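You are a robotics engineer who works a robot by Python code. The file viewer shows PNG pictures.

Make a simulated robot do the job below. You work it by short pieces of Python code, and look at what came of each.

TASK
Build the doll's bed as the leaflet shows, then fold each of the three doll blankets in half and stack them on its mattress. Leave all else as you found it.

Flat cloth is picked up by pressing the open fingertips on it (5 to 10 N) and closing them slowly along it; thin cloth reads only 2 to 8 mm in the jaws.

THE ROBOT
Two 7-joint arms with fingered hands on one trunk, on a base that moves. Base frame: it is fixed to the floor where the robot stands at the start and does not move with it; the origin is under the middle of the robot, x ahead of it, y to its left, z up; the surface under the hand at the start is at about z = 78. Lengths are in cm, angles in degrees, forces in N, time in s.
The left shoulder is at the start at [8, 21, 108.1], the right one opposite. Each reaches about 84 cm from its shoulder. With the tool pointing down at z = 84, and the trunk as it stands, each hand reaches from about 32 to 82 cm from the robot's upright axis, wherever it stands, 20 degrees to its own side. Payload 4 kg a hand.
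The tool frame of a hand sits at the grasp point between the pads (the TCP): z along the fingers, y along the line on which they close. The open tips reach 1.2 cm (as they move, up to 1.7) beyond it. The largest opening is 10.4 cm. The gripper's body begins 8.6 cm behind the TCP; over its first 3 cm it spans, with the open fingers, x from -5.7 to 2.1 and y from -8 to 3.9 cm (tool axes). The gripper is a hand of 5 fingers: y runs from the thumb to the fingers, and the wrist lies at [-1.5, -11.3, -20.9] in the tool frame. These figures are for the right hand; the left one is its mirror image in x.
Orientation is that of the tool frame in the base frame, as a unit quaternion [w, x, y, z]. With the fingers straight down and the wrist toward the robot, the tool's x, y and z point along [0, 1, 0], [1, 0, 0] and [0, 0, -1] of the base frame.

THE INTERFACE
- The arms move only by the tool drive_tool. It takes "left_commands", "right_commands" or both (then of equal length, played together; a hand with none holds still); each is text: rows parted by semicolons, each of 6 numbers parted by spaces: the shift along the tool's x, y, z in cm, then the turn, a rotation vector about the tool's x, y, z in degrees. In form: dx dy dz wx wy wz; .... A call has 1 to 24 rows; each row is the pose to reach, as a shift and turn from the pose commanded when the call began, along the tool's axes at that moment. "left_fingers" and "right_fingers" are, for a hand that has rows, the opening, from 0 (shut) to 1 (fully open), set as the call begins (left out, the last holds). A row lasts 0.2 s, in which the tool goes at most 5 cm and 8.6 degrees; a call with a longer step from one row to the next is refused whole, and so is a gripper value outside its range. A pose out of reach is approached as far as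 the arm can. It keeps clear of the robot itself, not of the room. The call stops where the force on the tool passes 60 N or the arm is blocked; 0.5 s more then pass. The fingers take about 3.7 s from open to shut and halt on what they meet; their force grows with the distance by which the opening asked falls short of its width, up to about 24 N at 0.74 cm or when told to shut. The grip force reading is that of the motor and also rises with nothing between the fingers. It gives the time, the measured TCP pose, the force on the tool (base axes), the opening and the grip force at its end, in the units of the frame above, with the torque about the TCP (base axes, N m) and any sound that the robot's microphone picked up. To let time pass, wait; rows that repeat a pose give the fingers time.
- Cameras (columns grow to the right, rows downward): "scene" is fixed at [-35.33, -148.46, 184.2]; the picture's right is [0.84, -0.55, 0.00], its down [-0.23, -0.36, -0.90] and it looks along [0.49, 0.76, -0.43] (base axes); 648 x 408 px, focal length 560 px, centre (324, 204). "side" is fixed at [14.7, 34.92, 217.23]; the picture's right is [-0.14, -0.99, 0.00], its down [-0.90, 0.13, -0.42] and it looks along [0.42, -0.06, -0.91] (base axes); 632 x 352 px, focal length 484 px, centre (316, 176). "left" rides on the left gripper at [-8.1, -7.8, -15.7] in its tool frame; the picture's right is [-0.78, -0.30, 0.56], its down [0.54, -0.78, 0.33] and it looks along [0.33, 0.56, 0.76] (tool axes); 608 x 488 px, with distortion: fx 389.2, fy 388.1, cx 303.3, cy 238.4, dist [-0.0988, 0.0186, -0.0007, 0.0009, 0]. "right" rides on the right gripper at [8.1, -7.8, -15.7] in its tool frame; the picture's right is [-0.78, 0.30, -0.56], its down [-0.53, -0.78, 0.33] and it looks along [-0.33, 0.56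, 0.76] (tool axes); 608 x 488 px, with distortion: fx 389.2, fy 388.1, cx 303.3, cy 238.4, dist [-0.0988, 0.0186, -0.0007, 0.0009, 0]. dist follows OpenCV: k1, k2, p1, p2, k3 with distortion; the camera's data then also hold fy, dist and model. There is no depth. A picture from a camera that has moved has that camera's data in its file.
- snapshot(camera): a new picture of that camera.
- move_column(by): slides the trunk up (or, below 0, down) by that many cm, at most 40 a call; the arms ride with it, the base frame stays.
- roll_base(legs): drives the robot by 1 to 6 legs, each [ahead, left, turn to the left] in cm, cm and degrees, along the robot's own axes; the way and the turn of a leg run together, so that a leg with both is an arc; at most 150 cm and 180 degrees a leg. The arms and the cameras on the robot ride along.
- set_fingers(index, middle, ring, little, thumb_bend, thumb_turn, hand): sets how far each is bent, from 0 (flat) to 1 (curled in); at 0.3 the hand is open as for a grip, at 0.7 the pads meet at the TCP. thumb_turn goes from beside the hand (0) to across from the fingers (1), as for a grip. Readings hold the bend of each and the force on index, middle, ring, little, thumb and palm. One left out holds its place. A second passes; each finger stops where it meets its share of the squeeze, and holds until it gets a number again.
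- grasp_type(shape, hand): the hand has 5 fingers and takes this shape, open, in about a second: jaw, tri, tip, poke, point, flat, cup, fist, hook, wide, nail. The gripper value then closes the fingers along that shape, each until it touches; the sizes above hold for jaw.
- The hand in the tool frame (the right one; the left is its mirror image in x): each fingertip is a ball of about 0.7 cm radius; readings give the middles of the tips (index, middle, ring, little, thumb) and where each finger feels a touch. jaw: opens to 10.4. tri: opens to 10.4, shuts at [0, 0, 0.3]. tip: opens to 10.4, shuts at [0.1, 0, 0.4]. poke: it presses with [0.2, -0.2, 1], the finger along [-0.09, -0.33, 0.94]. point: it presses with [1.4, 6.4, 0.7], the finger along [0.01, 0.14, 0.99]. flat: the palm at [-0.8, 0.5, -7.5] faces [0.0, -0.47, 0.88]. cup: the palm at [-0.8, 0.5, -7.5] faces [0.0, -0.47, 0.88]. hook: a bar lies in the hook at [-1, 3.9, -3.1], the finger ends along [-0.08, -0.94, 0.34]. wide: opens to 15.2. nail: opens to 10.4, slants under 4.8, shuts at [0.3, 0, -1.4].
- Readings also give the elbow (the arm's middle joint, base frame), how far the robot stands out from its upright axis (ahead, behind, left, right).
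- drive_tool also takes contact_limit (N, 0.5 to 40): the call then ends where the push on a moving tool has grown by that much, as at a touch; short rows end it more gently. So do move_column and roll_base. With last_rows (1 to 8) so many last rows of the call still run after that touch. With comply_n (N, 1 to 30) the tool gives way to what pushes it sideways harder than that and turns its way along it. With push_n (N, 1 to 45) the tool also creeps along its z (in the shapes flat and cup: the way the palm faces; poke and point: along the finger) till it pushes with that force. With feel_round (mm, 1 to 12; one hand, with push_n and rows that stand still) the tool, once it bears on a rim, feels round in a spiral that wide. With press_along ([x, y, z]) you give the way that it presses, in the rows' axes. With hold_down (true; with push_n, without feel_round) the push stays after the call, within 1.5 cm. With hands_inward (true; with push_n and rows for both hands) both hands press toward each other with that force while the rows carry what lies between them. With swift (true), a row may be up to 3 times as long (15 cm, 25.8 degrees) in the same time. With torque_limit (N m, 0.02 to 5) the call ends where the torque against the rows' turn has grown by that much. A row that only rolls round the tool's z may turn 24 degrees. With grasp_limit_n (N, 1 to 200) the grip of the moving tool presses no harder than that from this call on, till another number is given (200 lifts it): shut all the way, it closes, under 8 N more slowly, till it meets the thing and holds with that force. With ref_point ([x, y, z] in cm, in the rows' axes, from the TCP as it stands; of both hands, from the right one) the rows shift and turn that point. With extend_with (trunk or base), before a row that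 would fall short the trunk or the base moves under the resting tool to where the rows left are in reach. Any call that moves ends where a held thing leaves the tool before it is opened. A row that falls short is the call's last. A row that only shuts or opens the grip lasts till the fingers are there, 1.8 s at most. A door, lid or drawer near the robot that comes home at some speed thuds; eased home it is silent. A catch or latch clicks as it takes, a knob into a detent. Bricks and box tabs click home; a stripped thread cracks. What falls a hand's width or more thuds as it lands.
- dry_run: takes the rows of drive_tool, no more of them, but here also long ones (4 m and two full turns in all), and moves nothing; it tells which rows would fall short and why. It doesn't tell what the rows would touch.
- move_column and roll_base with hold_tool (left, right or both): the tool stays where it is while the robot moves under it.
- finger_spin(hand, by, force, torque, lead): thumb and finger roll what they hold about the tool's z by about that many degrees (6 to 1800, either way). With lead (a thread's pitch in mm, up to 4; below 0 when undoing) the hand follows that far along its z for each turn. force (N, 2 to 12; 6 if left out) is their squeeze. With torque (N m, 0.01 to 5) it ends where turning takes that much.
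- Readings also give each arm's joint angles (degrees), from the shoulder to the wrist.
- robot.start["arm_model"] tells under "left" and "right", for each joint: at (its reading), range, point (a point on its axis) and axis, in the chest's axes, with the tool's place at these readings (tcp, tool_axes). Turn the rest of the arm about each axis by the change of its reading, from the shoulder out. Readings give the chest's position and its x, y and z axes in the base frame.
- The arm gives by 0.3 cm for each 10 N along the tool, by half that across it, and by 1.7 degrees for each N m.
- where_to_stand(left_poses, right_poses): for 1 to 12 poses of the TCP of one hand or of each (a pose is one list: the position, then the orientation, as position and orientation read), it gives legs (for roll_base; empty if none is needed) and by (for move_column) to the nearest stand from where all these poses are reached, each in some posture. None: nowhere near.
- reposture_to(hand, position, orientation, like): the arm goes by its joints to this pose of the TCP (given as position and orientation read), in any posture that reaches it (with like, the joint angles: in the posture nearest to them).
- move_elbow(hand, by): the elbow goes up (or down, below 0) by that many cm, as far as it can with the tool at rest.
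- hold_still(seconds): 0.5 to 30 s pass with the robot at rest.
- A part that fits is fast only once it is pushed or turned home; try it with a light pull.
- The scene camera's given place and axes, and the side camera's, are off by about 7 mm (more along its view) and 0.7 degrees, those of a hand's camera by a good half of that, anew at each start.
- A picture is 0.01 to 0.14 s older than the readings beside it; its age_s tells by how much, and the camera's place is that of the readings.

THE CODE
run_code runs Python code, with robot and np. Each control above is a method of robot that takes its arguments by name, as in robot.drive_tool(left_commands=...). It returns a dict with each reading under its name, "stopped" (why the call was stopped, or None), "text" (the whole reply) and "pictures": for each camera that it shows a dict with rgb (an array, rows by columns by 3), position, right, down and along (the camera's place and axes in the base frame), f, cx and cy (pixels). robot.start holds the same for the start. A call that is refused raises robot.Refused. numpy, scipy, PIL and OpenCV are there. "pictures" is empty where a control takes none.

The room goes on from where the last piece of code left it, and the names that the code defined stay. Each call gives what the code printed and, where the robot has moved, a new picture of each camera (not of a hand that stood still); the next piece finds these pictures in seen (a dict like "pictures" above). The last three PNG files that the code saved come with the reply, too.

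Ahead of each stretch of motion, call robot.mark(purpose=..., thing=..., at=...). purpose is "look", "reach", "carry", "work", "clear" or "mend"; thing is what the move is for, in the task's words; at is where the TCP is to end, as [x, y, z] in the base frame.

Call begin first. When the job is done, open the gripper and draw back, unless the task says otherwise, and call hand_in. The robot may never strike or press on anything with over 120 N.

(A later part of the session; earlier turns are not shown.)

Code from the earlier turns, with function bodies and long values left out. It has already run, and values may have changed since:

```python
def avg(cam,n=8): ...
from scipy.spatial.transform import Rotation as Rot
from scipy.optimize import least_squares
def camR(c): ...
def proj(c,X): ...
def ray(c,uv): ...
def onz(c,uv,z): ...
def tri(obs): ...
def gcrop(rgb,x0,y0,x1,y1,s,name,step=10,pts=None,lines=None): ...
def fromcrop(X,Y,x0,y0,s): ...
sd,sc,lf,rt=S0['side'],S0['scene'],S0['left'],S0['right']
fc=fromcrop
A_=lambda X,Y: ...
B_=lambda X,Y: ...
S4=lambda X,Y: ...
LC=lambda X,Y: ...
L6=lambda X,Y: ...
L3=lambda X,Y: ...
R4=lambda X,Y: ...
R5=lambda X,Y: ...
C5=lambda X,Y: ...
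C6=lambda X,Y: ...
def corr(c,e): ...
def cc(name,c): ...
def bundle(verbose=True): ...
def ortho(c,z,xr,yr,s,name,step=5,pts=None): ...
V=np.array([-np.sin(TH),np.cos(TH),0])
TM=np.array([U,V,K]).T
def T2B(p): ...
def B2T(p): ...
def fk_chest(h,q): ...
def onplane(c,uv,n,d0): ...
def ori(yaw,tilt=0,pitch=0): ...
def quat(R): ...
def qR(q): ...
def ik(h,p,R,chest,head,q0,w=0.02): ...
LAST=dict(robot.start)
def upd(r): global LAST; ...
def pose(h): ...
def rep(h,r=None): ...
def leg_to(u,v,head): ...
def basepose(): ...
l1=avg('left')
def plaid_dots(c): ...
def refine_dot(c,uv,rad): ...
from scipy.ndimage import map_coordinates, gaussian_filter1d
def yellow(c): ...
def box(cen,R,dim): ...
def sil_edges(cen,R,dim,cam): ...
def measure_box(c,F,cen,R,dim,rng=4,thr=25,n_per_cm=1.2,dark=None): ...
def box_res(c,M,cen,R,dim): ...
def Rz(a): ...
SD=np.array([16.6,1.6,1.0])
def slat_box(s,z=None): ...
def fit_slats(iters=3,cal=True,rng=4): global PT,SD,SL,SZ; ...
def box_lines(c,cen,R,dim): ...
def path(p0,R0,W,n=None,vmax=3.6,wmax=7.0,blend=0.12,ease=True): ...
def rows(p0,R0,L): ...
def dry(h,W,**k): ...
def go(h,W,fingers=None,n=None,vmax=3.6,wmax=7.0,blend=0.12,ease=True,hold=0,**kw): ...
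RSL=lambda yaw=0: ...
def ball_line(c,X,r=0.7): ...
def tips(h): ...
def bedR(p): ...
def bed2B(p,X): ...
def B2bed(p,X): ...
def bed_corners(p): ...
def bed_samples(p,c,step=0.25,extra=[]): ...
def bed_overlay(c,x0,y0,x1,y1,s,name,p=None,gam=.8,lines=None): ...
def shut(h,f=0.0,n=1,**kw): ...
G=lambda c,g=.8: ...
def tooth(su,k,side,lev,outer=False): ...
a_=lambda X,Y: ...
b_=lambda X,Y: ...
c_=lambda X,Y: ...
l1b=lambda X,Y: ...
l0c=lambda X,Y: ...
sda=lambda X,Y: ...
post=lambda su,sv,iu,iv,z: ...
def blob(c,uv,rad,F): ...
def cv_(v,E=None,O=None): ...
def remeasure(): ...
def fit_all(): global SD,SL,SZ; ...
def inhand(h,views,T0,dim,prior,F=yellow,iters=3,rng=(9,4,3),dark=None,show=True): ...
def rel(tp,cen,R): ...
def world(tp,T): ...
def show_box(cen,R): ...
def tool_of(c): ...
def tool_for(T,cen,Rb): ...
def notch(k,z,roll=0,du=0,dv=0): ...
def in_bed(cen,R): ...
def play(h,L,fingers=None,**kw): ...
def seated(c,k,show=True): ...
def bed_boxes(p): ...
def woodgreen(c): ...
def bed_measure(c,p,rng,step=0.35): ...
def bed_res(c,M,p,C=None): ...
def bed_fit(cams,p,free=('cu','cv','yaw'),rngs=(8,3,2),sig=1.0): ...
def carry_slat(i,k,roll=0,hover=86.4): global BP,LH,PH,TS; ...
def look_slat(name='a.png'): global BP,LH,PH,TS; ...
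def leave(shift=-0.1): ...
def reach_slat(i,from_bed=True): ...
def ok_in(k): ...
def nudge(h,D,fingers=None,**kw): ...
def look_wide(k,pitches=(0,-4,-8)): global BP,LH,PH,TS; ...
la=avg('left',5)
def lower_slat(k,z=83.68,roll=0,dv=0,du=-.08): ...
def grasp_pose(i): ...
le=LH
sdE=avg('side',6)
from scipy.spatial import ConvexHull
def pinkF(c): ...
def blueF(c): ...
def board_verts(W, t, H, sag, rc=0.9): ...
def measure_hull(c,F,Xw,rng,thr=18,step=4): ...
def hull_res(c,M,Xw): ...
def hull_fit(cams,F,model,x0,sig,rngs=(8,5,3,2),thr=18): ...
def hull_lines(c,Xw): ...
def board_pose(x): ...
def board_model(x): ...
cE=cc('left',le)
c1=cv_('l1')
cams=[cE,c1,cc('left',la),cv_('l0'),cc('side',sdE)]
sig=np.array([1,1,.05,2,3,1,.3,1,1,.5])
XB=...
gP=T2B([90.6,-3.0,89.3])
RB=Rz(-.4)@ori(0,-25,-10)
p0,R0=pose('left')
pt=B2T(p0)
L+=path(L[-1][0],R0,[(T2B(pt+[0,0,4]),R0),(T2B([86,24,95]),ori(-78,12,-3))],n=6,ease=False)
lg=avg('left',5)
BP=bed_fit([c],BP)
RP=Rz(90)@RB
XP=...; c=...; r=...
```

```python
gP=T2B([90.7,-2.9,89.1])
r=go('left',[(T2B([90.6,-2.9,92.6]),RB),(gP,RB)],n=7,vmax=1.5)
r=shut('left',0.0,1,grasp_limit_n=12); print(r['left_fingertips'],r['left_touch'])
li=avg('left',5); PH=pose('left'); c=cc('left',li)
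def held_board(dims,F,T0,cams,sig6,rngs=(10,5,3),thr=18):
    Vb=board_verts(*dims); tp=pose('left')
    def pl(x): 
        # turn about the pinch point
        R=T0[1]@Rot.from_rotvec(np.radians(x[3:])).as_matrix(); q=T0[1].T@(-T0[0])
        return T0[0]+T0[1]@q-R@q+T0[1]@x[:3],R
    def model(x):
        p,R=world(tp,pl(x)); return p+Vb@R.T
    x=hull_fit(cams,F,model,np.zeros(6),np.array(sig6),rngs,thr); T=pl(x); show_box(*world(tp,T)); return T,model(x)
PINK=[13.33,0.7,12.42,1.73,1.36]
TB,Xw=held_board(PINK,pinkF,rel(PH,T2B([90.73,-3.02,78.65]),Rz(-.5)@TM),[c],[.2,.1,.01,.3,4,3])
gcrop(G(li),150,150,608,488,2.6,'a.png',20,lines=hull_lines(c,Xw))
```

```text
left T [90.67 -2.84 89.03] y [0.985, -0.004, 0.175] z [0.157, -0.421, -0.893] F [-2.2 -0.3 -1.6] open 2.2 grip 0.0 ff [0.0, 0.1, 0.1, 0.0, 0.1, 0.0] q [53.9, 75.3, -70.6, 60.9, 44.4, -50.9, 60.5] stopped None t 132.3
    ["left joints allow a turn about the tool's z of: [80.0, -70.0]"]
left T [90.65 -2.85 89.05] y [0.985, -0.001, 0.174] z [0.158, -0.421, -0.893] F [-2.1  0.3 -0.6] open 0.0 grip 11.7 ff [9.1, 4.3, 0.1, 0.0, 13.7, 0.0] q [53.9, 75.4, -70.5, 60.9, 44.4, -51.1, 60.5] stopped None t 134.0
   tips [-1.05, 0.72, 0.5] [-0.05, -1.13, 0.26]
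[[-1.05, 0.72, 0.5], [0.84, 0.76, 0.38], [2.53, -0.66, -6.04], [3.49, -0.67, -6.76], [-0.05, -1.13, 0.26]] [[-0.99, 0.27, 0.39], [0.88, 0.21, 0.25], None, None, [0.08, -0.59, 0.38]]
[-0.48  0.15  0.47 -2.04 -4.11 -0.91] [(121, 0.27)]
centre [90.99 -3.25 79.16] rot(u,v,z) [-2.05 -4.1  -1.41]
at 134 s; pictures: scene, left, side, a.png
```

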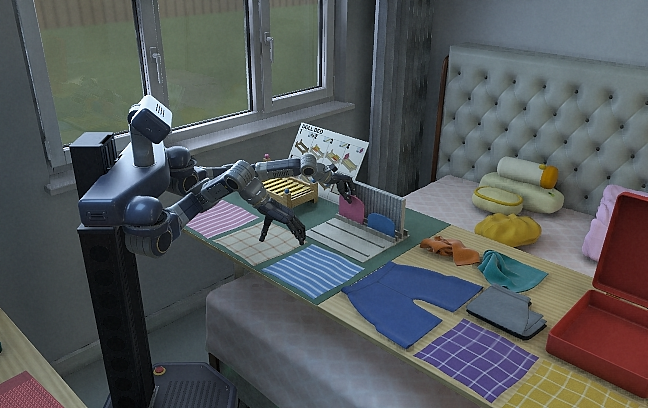

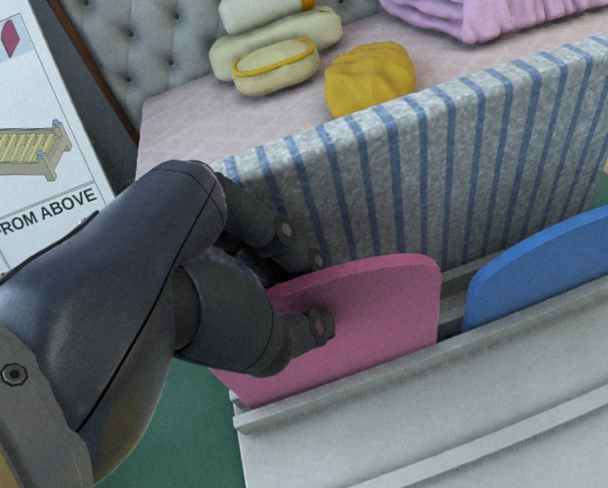

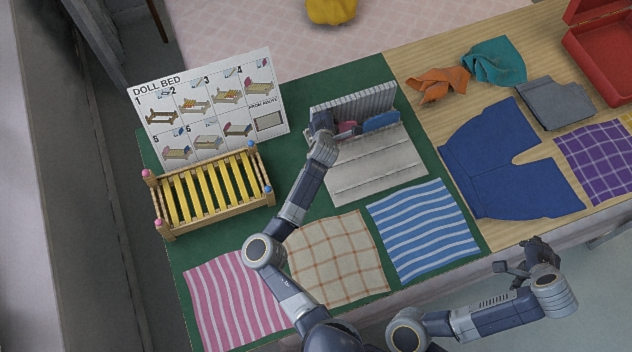

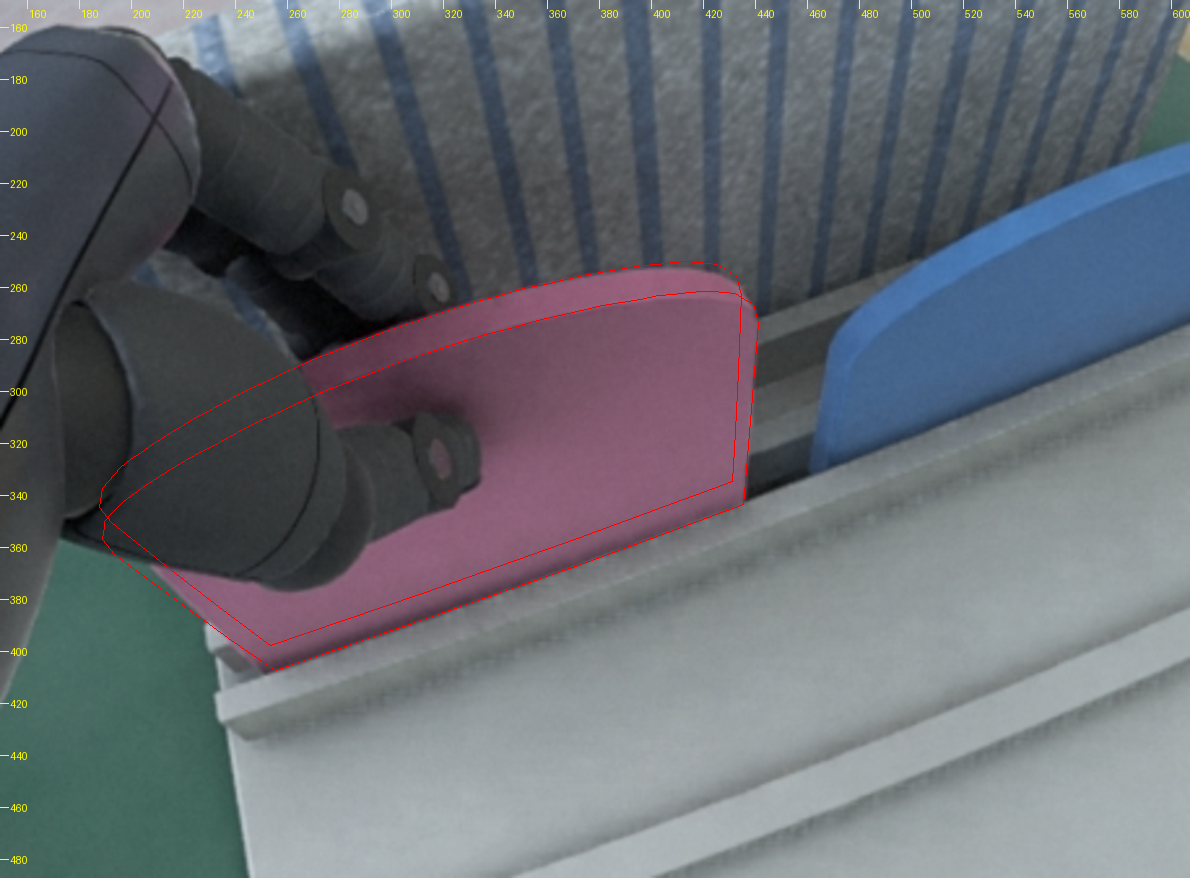

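```python
def slot(sv,z,du=0,dv=0):
    return bed2B(BP,[du,sv*BP['b']+dv,z]),bedR(BP)@Rot.from_rotvec([0,0,np.pi/2]).as_matrix()
TB=rel(PH,T2B([90.85,-3.02,78.65]),Rz(-1)@TM@Rot.from_rotvec([0,np.radians(-4),0]).as_matrix())
h=tool_for(TB,*slot(1,93.3)); print(B2T(h[0]))
robot.mark(purpose='carry',thing='headboard',at=tool_for(TB,*slot(1,81))[0].tolist())
p0,R0=pose('left')
W=[(p0+T2B([-.15,0,3.6]),R0),(T2B([89.3,1,98]),R0),(T2B([87.5,20,103.5]),Rz(30)@R0),(T2B([87.5,46,104.5]),Rz(-8)@h[1]),h]
r=go('left',W,vmax=3.6,wmax=6.5,blend=.06)
lj=avg('left',5); PH=pose('left'); c=cc('left',lj); sdj=avg('side',5); scj=avg('scene',5)
TB,Xw=held_board(PINK,pinkF,TB,[c,cc('side',sdj)],[.2,.1,.1,2,5,3],rngs=(14,8,4,2))
bed_overlay(c,150,100,608,488,2.6,'a.png',lines=hull_lines(c,Xw))
gcrop(sdj['rgb'],100,130,220,250,8,'b.png',20,lines=hull_lines(cc('side',sdj),Xw))
bed_overlay(cc('scene',scj),215,110,330,220,9,'c.png',lines=hull_lines(cc('scene',scj),Xw))
```

```text
[ 87.45  55.14 103.69]
left T [ 87.61  55.2  103.5 ] y [-0.012, 0.995, 0.102] z [0.415, 0.098, -0.905] F [ 0.6  0.7 -1.3] open 0.0 grip 11.6 ff [7.8, 5.3, 0.0, 0.0, 13.0, 0.1] q [88.1, 94.0, -64.5, 49.4, 31.4, -89.4, 93.4] stopped None t 138.9
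    ["left joints allow a turn about the tool's z of: [140.0, -30.0]"]
[ 0.62 -0.26 -0.24  0.12 -1.6  -4.19] [(119, 0.2), (24, 0.54)]
centre [87.94 55.55 92.86] rot(u,v,z) [ 1.4  -0.85 85.58]
at 139 s; pictures: scene, left, side, a.png, b.png, c.png
```

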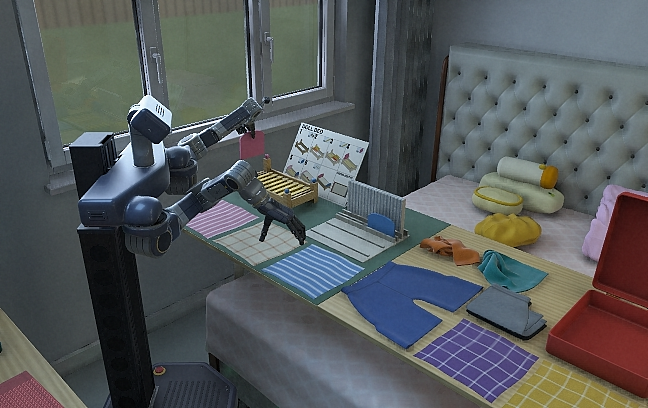

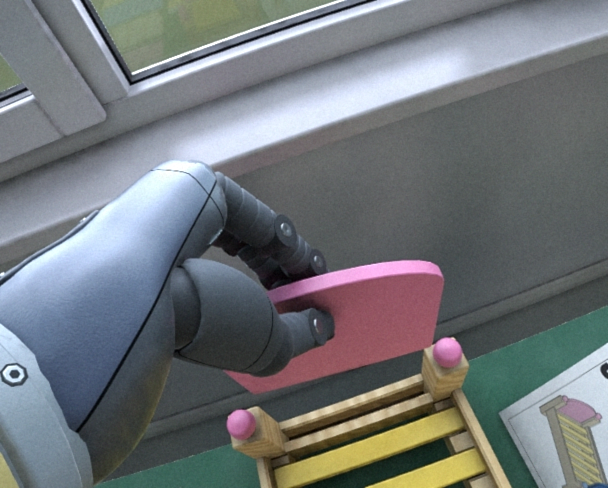

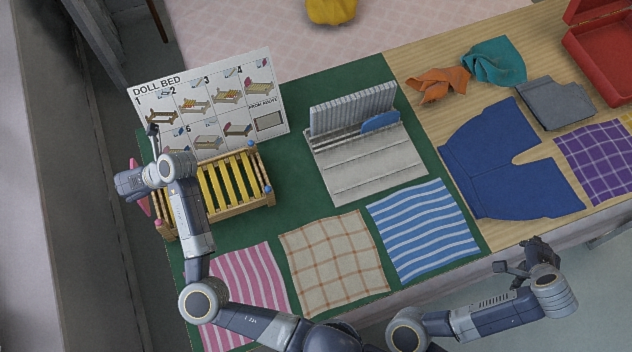

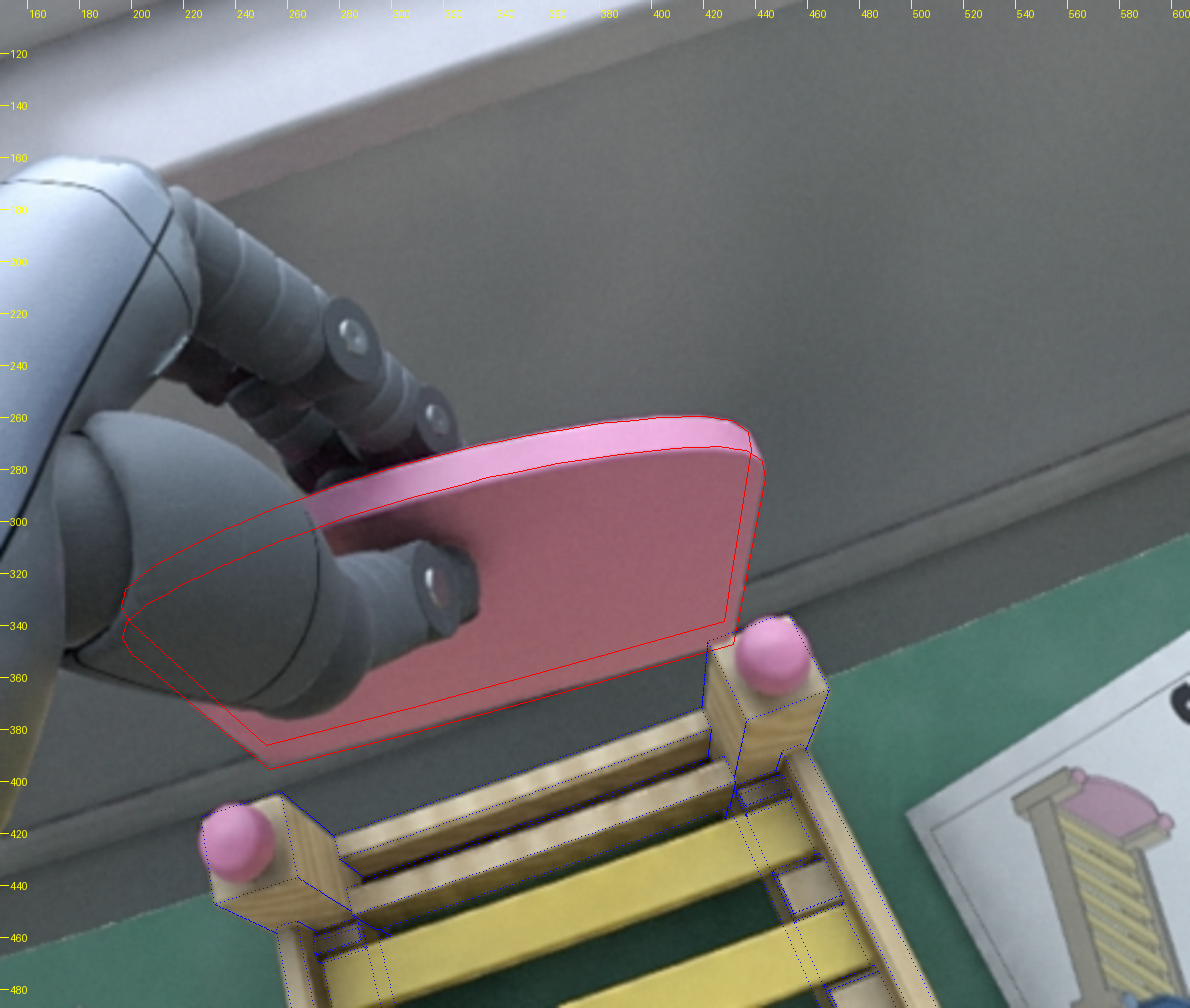

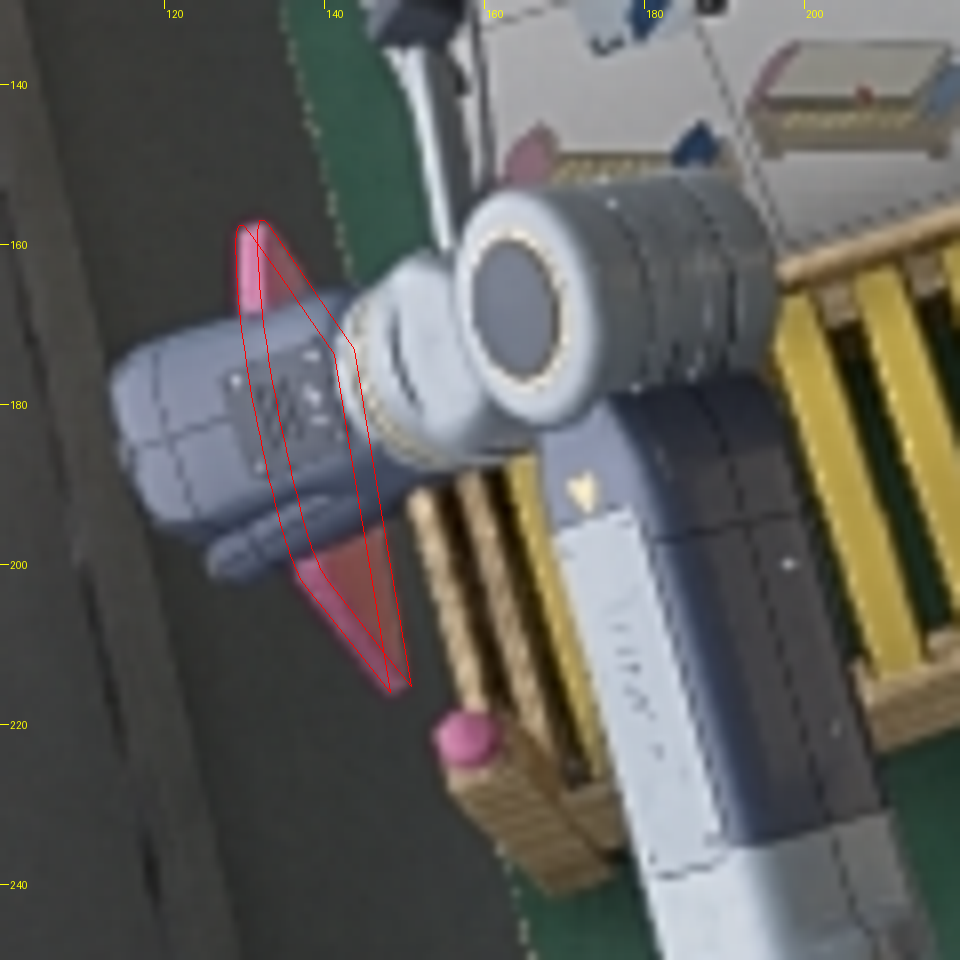

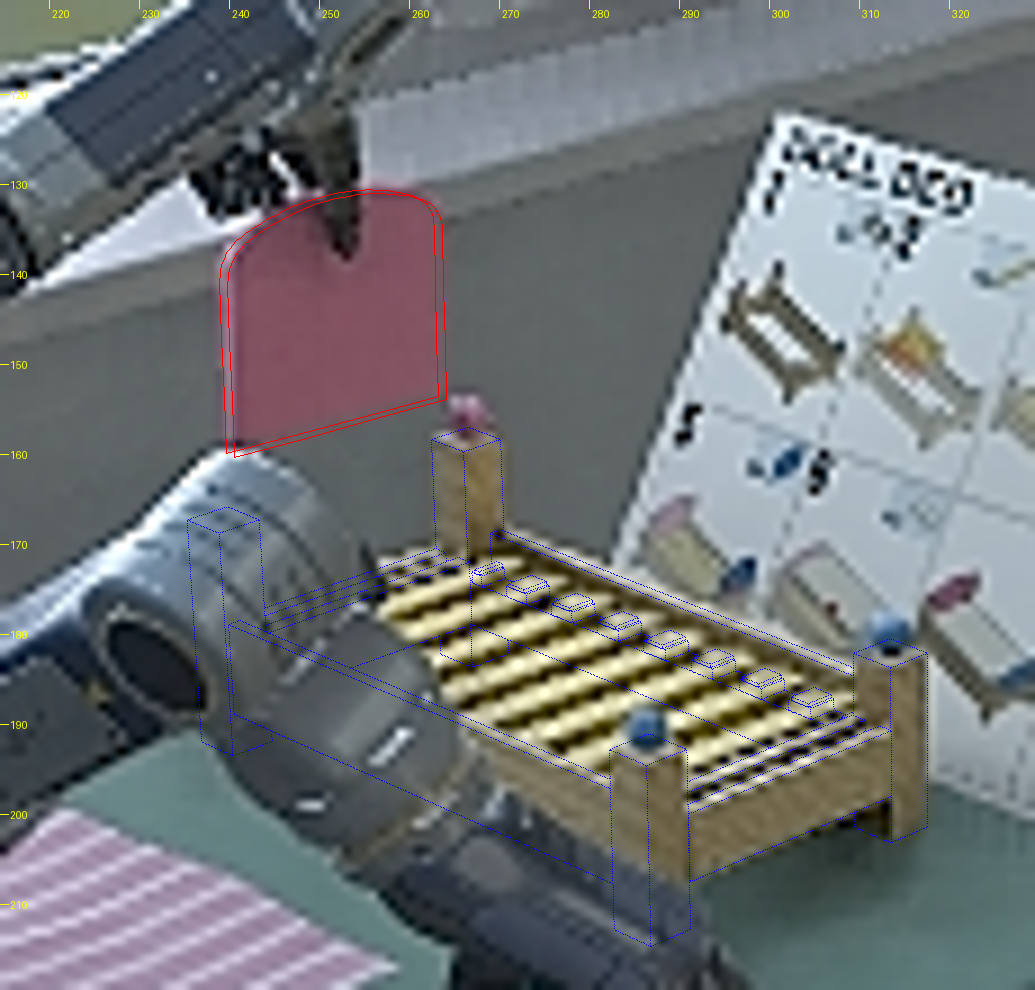

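```python
def pinkF(c):
    im=c['rgb'].astype(np.float32); return np.minimum(im[...,0]-im[...,1],(im[...,2]-im[...,1])*3+45)
def board_in_bed(sv):
    p,R=world(pose('left'),TB); b=B2bed(BP,p); Rs=slot(sv,0)[1]
    print('bottom centre du %.2f dv %.2f z %.2f'%(b[0],b[1]-sv*BP['b'],b[2]),'rot(u,v,z)',np.degrees(Rot.from_matrix(TM.T@R@Rs.T@TM).as_rotvec()))
for cams in ([c],[c,cc('side',sdj)],[c,cc('side',sdj),cc('scene',scj)]):
    TB,Xw=held_board(PINK,pinkF,TB,cams,[.3,.3,.3,2,5,3],rngs=(4,2)); board_in_bed(1)
print(LAST['left_fingertips'],(tips('left')[[0,1,4]]-world(PH,TB)[0])@world(PH,TB)[1])
q=bed_fit([c],BP)
gcrop(G(lj),220,320,500,488,5,'a.png',20)
```

```text
[ 0.03 -0.02 -0.04  0.2  -0.28  0.1 ] [(124, 0.18)]
centre [87.93 55.64 92.82] rot(u,v,z) [ 1.77 -0.92 85.68]
bottom centre du 0.31 dv 1.02 z 92.82 rot(u,v,z) [ 1.73  0.54 -4.07]
[ 0.    0.   -0.01 -0.02  0.02 -0.03] [(124, 0.16), (33, 0.32)]
centre [87.93 55.64 92.81] rot(u,v,z) [ 1.74 -0.93 85.65]
bottom centre du 0.31 dv 1.02 z 92.81 rot(u,v,z) [ 1.72  0.52 -4.09]
[-0.03  0.02  0.05 -0.11 -0.08 -0.05] [(123, 0.18), (33, 0.34), (44, 0.21)]
centre [87.93 55.63 92.86] rot(u,v,z) [ 1.71 -1.07 85.6 ]
bottom centre du 0.31 dv 1.01 z 92.86 rot(u,v,z) [ 1.79  0.41 -4.14]
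[[-0.94, 0.64, 0.52], [0.94, 0.82, 0.4], [2.51, -0.39, -6.54], [3.72, -0.55, -7.02], [0.0, -1.14, 0.46]] [[ 0.62 -0.63 10.61]
 [ 0.69  1.14  9.95]
 [-1.21  0.08 10.15]]
{'cu': 87.73, 'cv': 38.82, 'yaw': 0.1} [(54, 0.08)]
at 139 s; pictures: a.png
```

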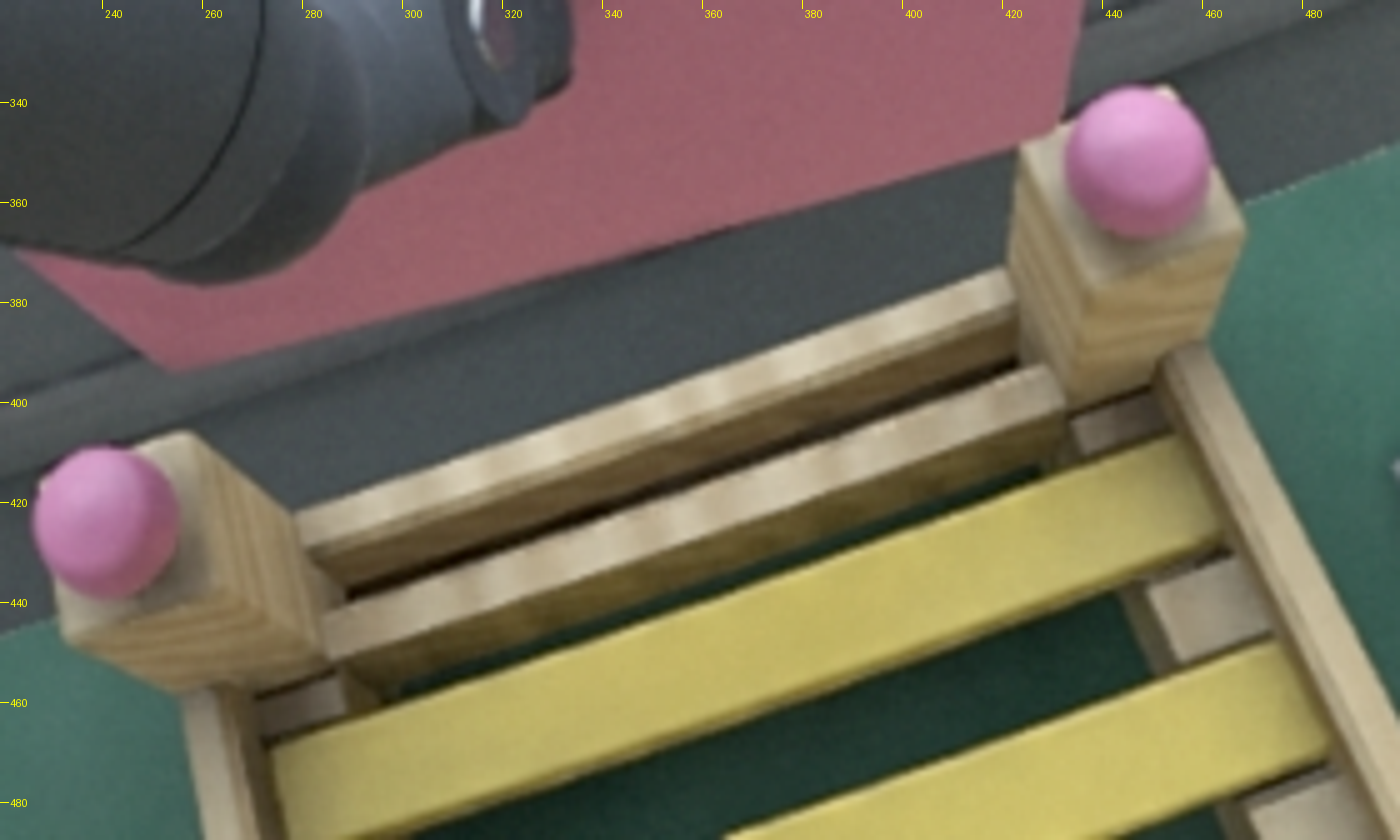

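```python
def knob_fit(c,sv,F,p):
    f=F(c); out=[]
    for su in(-1,1):
        X=bed2B(p,[su*p['a'],sv*p['b'],p['zkp'] if sv>0 else p['zkb']]); uv=proj(c,X)[0]; rad=1.1/np.linalg.norm(X-c['position'])*c['f']
        y0,x0=np.mgrid[0:f.shape[0],0:f.shape[1]]; m=(np.hypot(x0-uv[0],y0-uv[1])<rad*1.25)&(f>0)
        if m.sum()>10:
            o=(x0[m].mean(),y0[m].mean()); out.append(B2bed(p,onz(c,o,X[2])[0])[:2]-[su*p['a'],sv*p['b']])
    return out
def knobP(c):
    im=c['rgb'].astype(np.float32); return np.minimum(im[...,0]-im[...,1]-25,im[...,2]-im[...,1]-22)
print(knob_fit(c,1,knobP,BP))
def held_board(dims,F,T0,cams,sig6,rngs=(10,5,3),thr=18,free=False,tipw=0.06):
    tp=pose('left'); ft=np.array(LAST['left_fingertips'])[[0,1,4]]; d0=np.array(dims,float)
    def pl(x):
        R=T0[1]@Rot.from_rotvec(np.radians(x[3:6])).as_matrix(); q=T0[1].T@(-T0[0])
        return T0[0]+T0[1]@q-R@q+T0[1]@x[:3],R
    def model(x):
        p,R=world(tp,pl(x)); return p+board_verts(*(d0+x[6:]))@R.T
    def tipres(x):
        p,R=pl(x); a=((ft-p)@R)[:,0]; return ((a[0]+a[1])/2+a[2])/2+0.03
    x=np.zeros(11); sg=np.r_[sig6,[.08,.06,.15,.2,.2] if free else [1e-3]*5]; Fs=[F(c) for c in cams]
    for rg in rngs:
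        M=[measure_hull(c,f,model(x),rg if c.get('dist') is not None else min(rg,3),thr,step=(4 if c.get('dist') is not None else 2)) for c,f in zip(cams,Fs)]
        def f(x):
            r=np.concatenate([hull_res(c,m,model(x))/.7 for c,m in zip(cams,M)]); r=np.sign(r)*np.sqrt(np.log1p(r*r))
            return np.r_[r,x/sg,tipres(x)/tipw]
        x=least_squares(f,x,x_scale=sg).x
    print(x,'tip',round(tipres(x),2),[(len(m),round(float(np.median(abs(hull_res(c,m,model(x))))),2) if m else 0) for c,m in zip(cams,M)])
    return pl(x),model(x),list(d0+x[6:])
TB,Xw,dd=held_board(PINK,pinkF,TB,[c,cc('side',sdj),cc('scene',scj)],[.3,.3,.3,2,5,3],rngs=(4,2),free=True); board_in_bed(1); print(np.array(dd))
```

```text
[array([-0.14,  0.09]), array([0.14, 0.03])]
[-0.14  0.05  0.16 -0.36 -0.52 -0.16 -0.13  0.01  0.07 -0.06 -0.06] tip -0.11 [(124, 0.1), (33, 0.51), (48, 0.21)]
bottom centre du 0.32 dv 0.95 z 93.03 rot(u,v,z) [ 2.3   0.03 -4.31]
[13.2   0.71 12.49  1.67  1.3 ]
at 139 s; pictures: none, as the robot has not moved
```

```python
PINK=[13.22,0.74,12.47,1.68,1.31]
L=[tool_for(TB,*slot(1,92.9,du=.15,dv=.45)),tool_for(TB,*slot(1,92.7))]
L[0]=(L[0][0],Rz(-2)@L[0][1])
L+=[tool_for(TB,*slot(1,z)) for z in (92.2,91.5,90.7,90,89.2,88.2,87.2,86.3,85.6,85.2)]
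r=play('left',L,contact_limit=9)
def look_board(sv,dims,F,thr=18,side=True):
    global TB,BP,LH,PH
    LH=avg('left',5); PH=pose('left'); c=cc('left',LH); s_=cc('side',avg('side',4)); n_=cc('scene',avg('scene',4))
    q=bed_fit([c],BP)
    TB,Xw,_=held_board(dims,F,TB,[c,s_,n_] if side else [c],[.1,.1,.1,2,3,3],rngs=(8,4,2),thr=thr); board_in_bed(sv)
    bed_overlay(c,150,180,520,488,3.4,'a.png',lines=hull_lines(c,Xw))
    return q
q=look_board(1,PINK,pinkF); print(knob_fit(cc('left',LH),1,knobP,BP))
```

```text
left T [87.33 54.64 95.67] y [-0.082, 0.995, 0.065] z [0.411, 0.093, -0.907] F [ 2.8 -0.9 -1.6] open 0.0 grip 11.9 ff [7.7, 4.9, 0.0, 0.1, 12.7, 0.0] q [88.7, 85.7, -67.1, 52.8, 27.9, -88.7, 102.5] stopped None t 142.8
{'cu': 87.73, 'cv': 38.83, 'yaw': 0.07} [(54, 0.16)]
[ 0.01 -0.02 -0.03  1.63  1.32  1.15 -0.   -0.   -0.    0.   -0.  ] tip -0.04 [(126, 0.17), (22, 0.59), (24, 0.28)]
bottom centre du -0.21 dv -0.21 z 85.15 rot(u,v,z) [-1.17  1.48  0.85]
[array([-0.38, -0.04]), array([0.21, 0.12])]
at 143 s; pictures: scene, left, side, a.png
```

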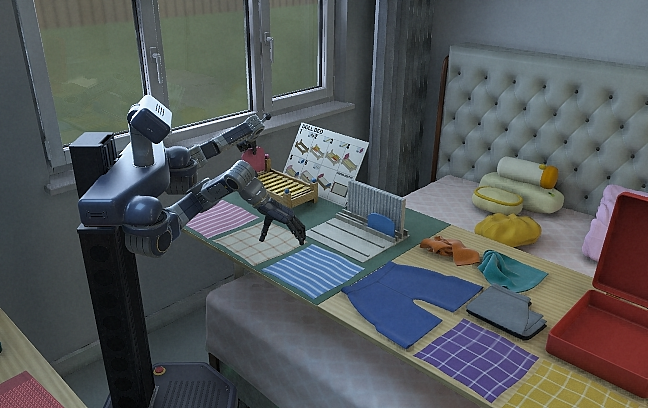

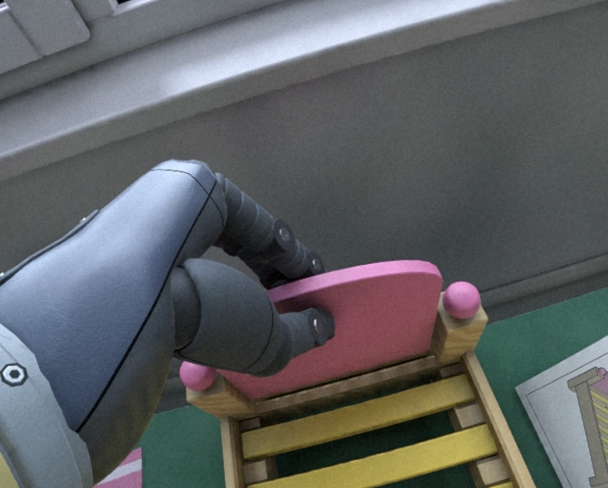

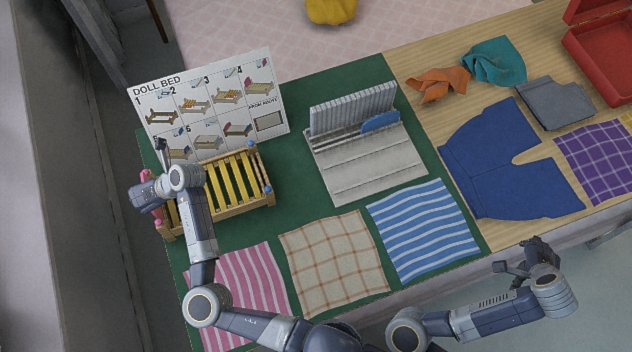

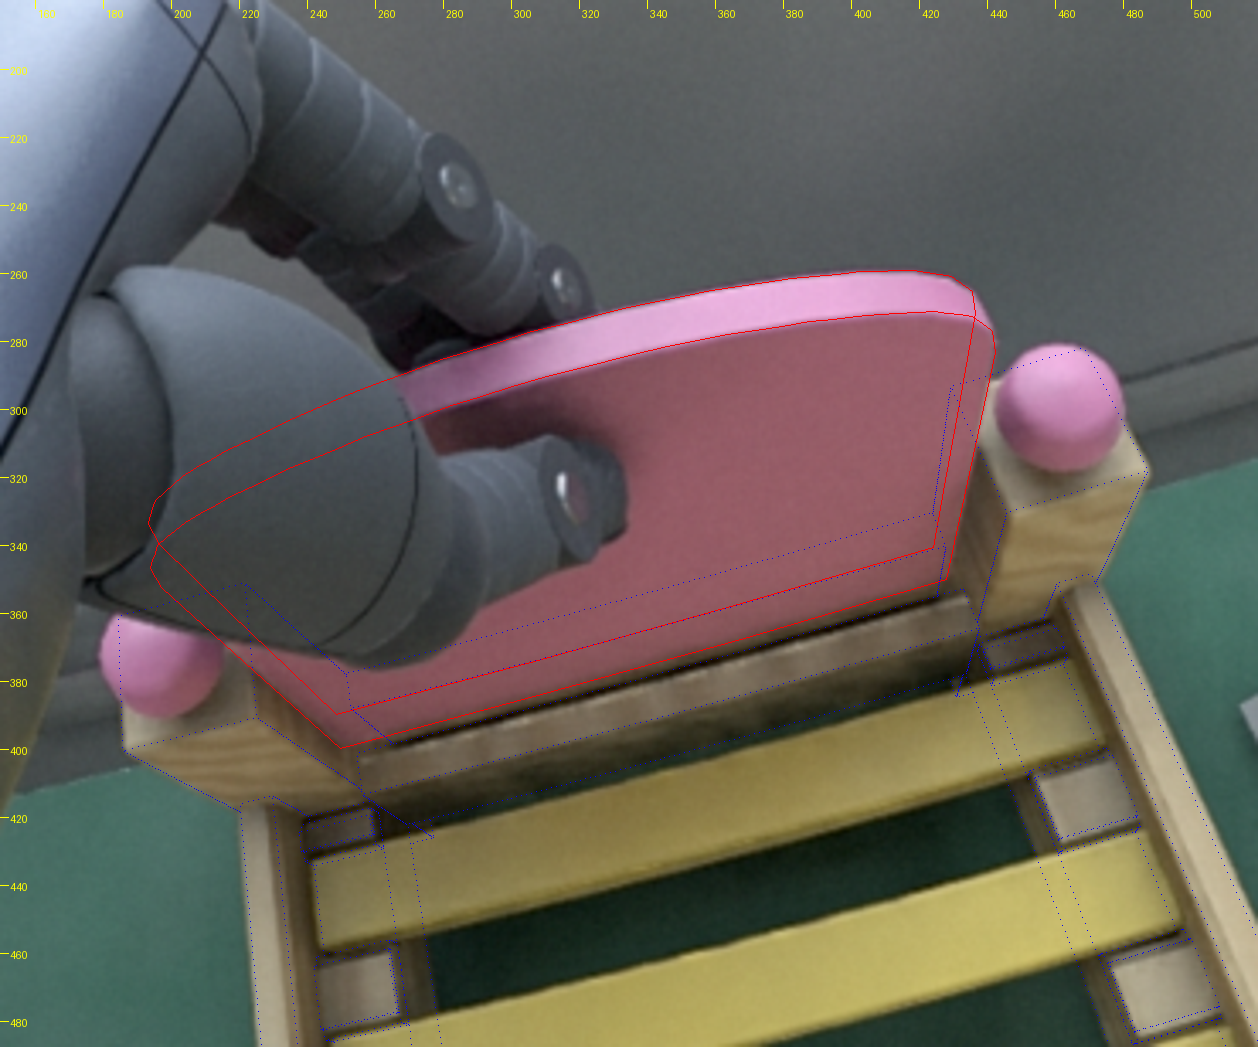

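```python
L=[tool_for(TB,*slot(1,z,du=.03,dv=-.03)) for z in (85.0,84.7,84.35,84.0,83.6,83.1,82.6,82.1,81.7,81.35,81.1,80.9)]
r=play('left',L,contact_limit=7)
LH=avg('left',5); c=cc('left',LH); board_in_bed(1)
p,R=world(pose('left'),TB); Xw=p+board_verts(*PINK)@R.T
bed_overlay(c,150,180,520,488,3.4,'a.png',lines=hull_lines(c,Xw))
```

```text
left T [87.31 54.52 94.57] y [-0.07, 0.994, 0.084] z [0.435, 0.106, -0.894] F [ 0.2 -2.2  1.9] open 0.0 grip 11.6 ff [8.2, 5.8, 0.0, 0.0, 14.1, 0.0] q [90.0, 83.3, -67.6, 55.8, 25.7, -87.1, 104.1] stopped stopped in row 7 (left hand): the force on the tool changed by as much as was asked; the commanded pose now lies on the row's line, as far along as the tool got t 144.6
    ["stopped in row 7 (left hand): the force on the tool changed by as much as was asked; the commanded pose now lies on the row's line, as far along as the tool got"]
bottom centre du 0.03 dv -0.10 z 84.06 rot(u,v,z) [0.06 0.02 0.04]
at 145 s; pictures: scene, left, side, a.png
```

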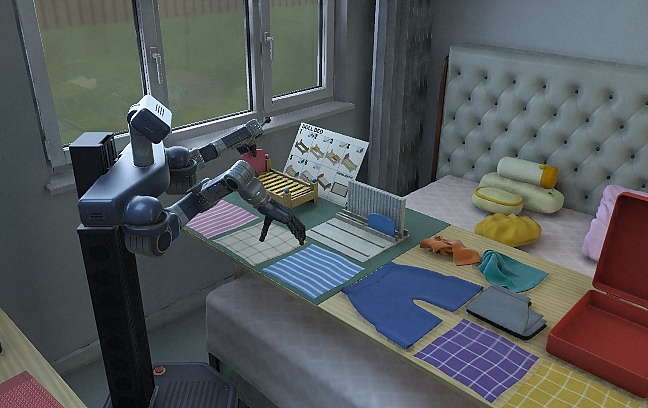

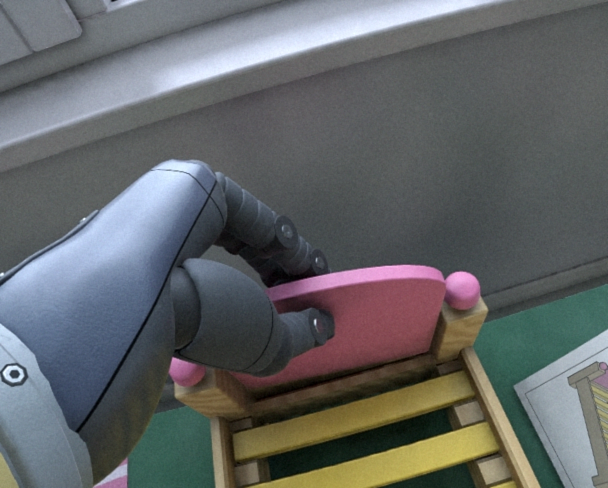

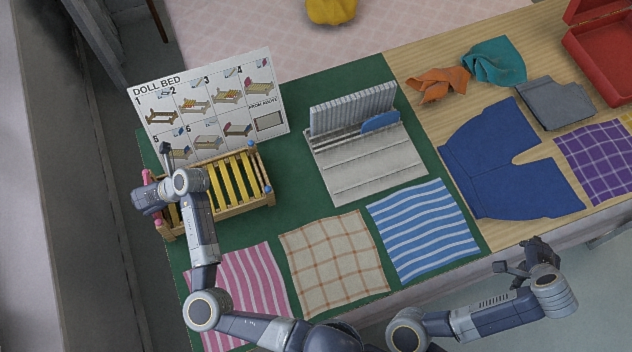

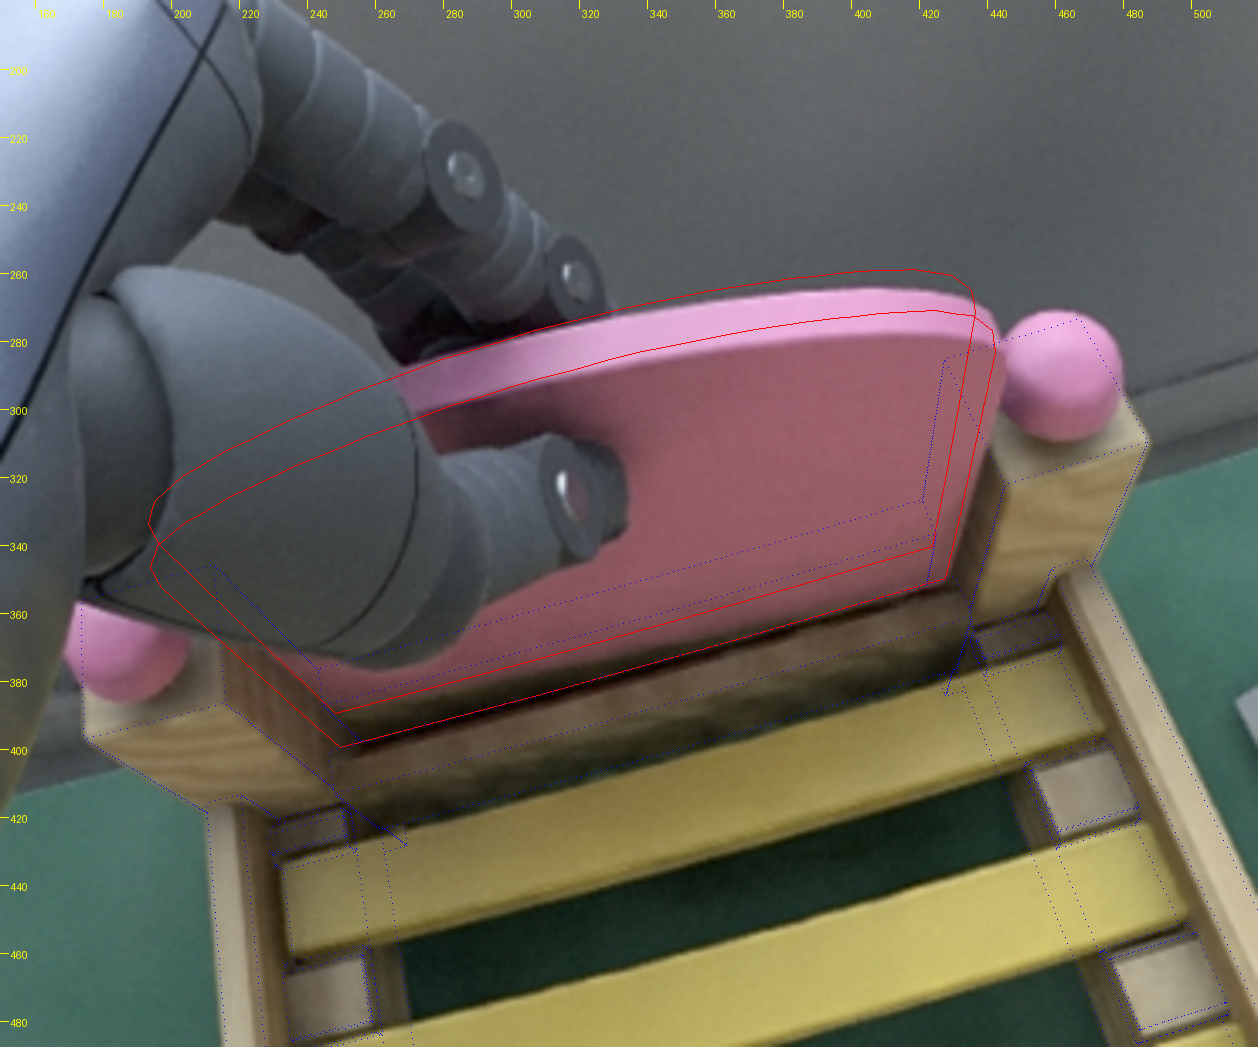

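```python
s_=cc('side',avg('side',4)); n_=cc('scene',avg('scene',4)); PH=pose('left')
TB_prev=TB
TB,Xw,_=held_board(PINK,pinkF,TB,[c,s_,n_],[.1,.1,.1,3,4,4],rngs=(14,8,4,2)); board_in_bed(1)
TB,Xw,_=held_board(PINK,pinkF,TB,[c,s_,n_],[.1,.1,.1,3,4,4],rngs=(4,2)); board_in_bed(1)
n=len(Xw)//2; print(B2bed(BP,Xw[[0,n-1,n,-1]])-[0,BP['b'],0])
bed_overlay(c,150,180,520,488,3.4,'a.png',lines=hull_lines(c,Xw))
gcrop(G(LH,.5),220,320,480,440,5,'b.png',20)
bed_overlay(s_,120,150,200,250,10,'c.png',lines=hull_lines(s_,Xw))
```

```text
[ 0.02 -0.04  0.05  0.14 -1.9  -3.74 -0.    0.    0.    0.    0.  ] tip -0.09 [(110, 0.17), (24, 0.54), (23, 0.45)]
bottom centre du 0.06 dv 0.24 z 84.11 rot(u,v,z) [ 1.97  0.15 -3.7 ]
[-0.   -0.    0.01  0.02 -0.01  0.   -0.    0.    0.    0.    0.  ] tip -0.08 [(110, 0.18), (24, 0.55), (23, 0.45)]
bottom centre du 0.05 dv 0.24 z 84.12 rot(u,v,z) [ 1.98  0.18 -3.69]
[[ 6.63 -0.55 84.08]
 [-6.57  0.3  84.14]
 [ 6.67  0.18 84.1 ]
 [-6.52  1.03 84.16]]
at 145 s; pictures: a.png, b.png, c.png
```

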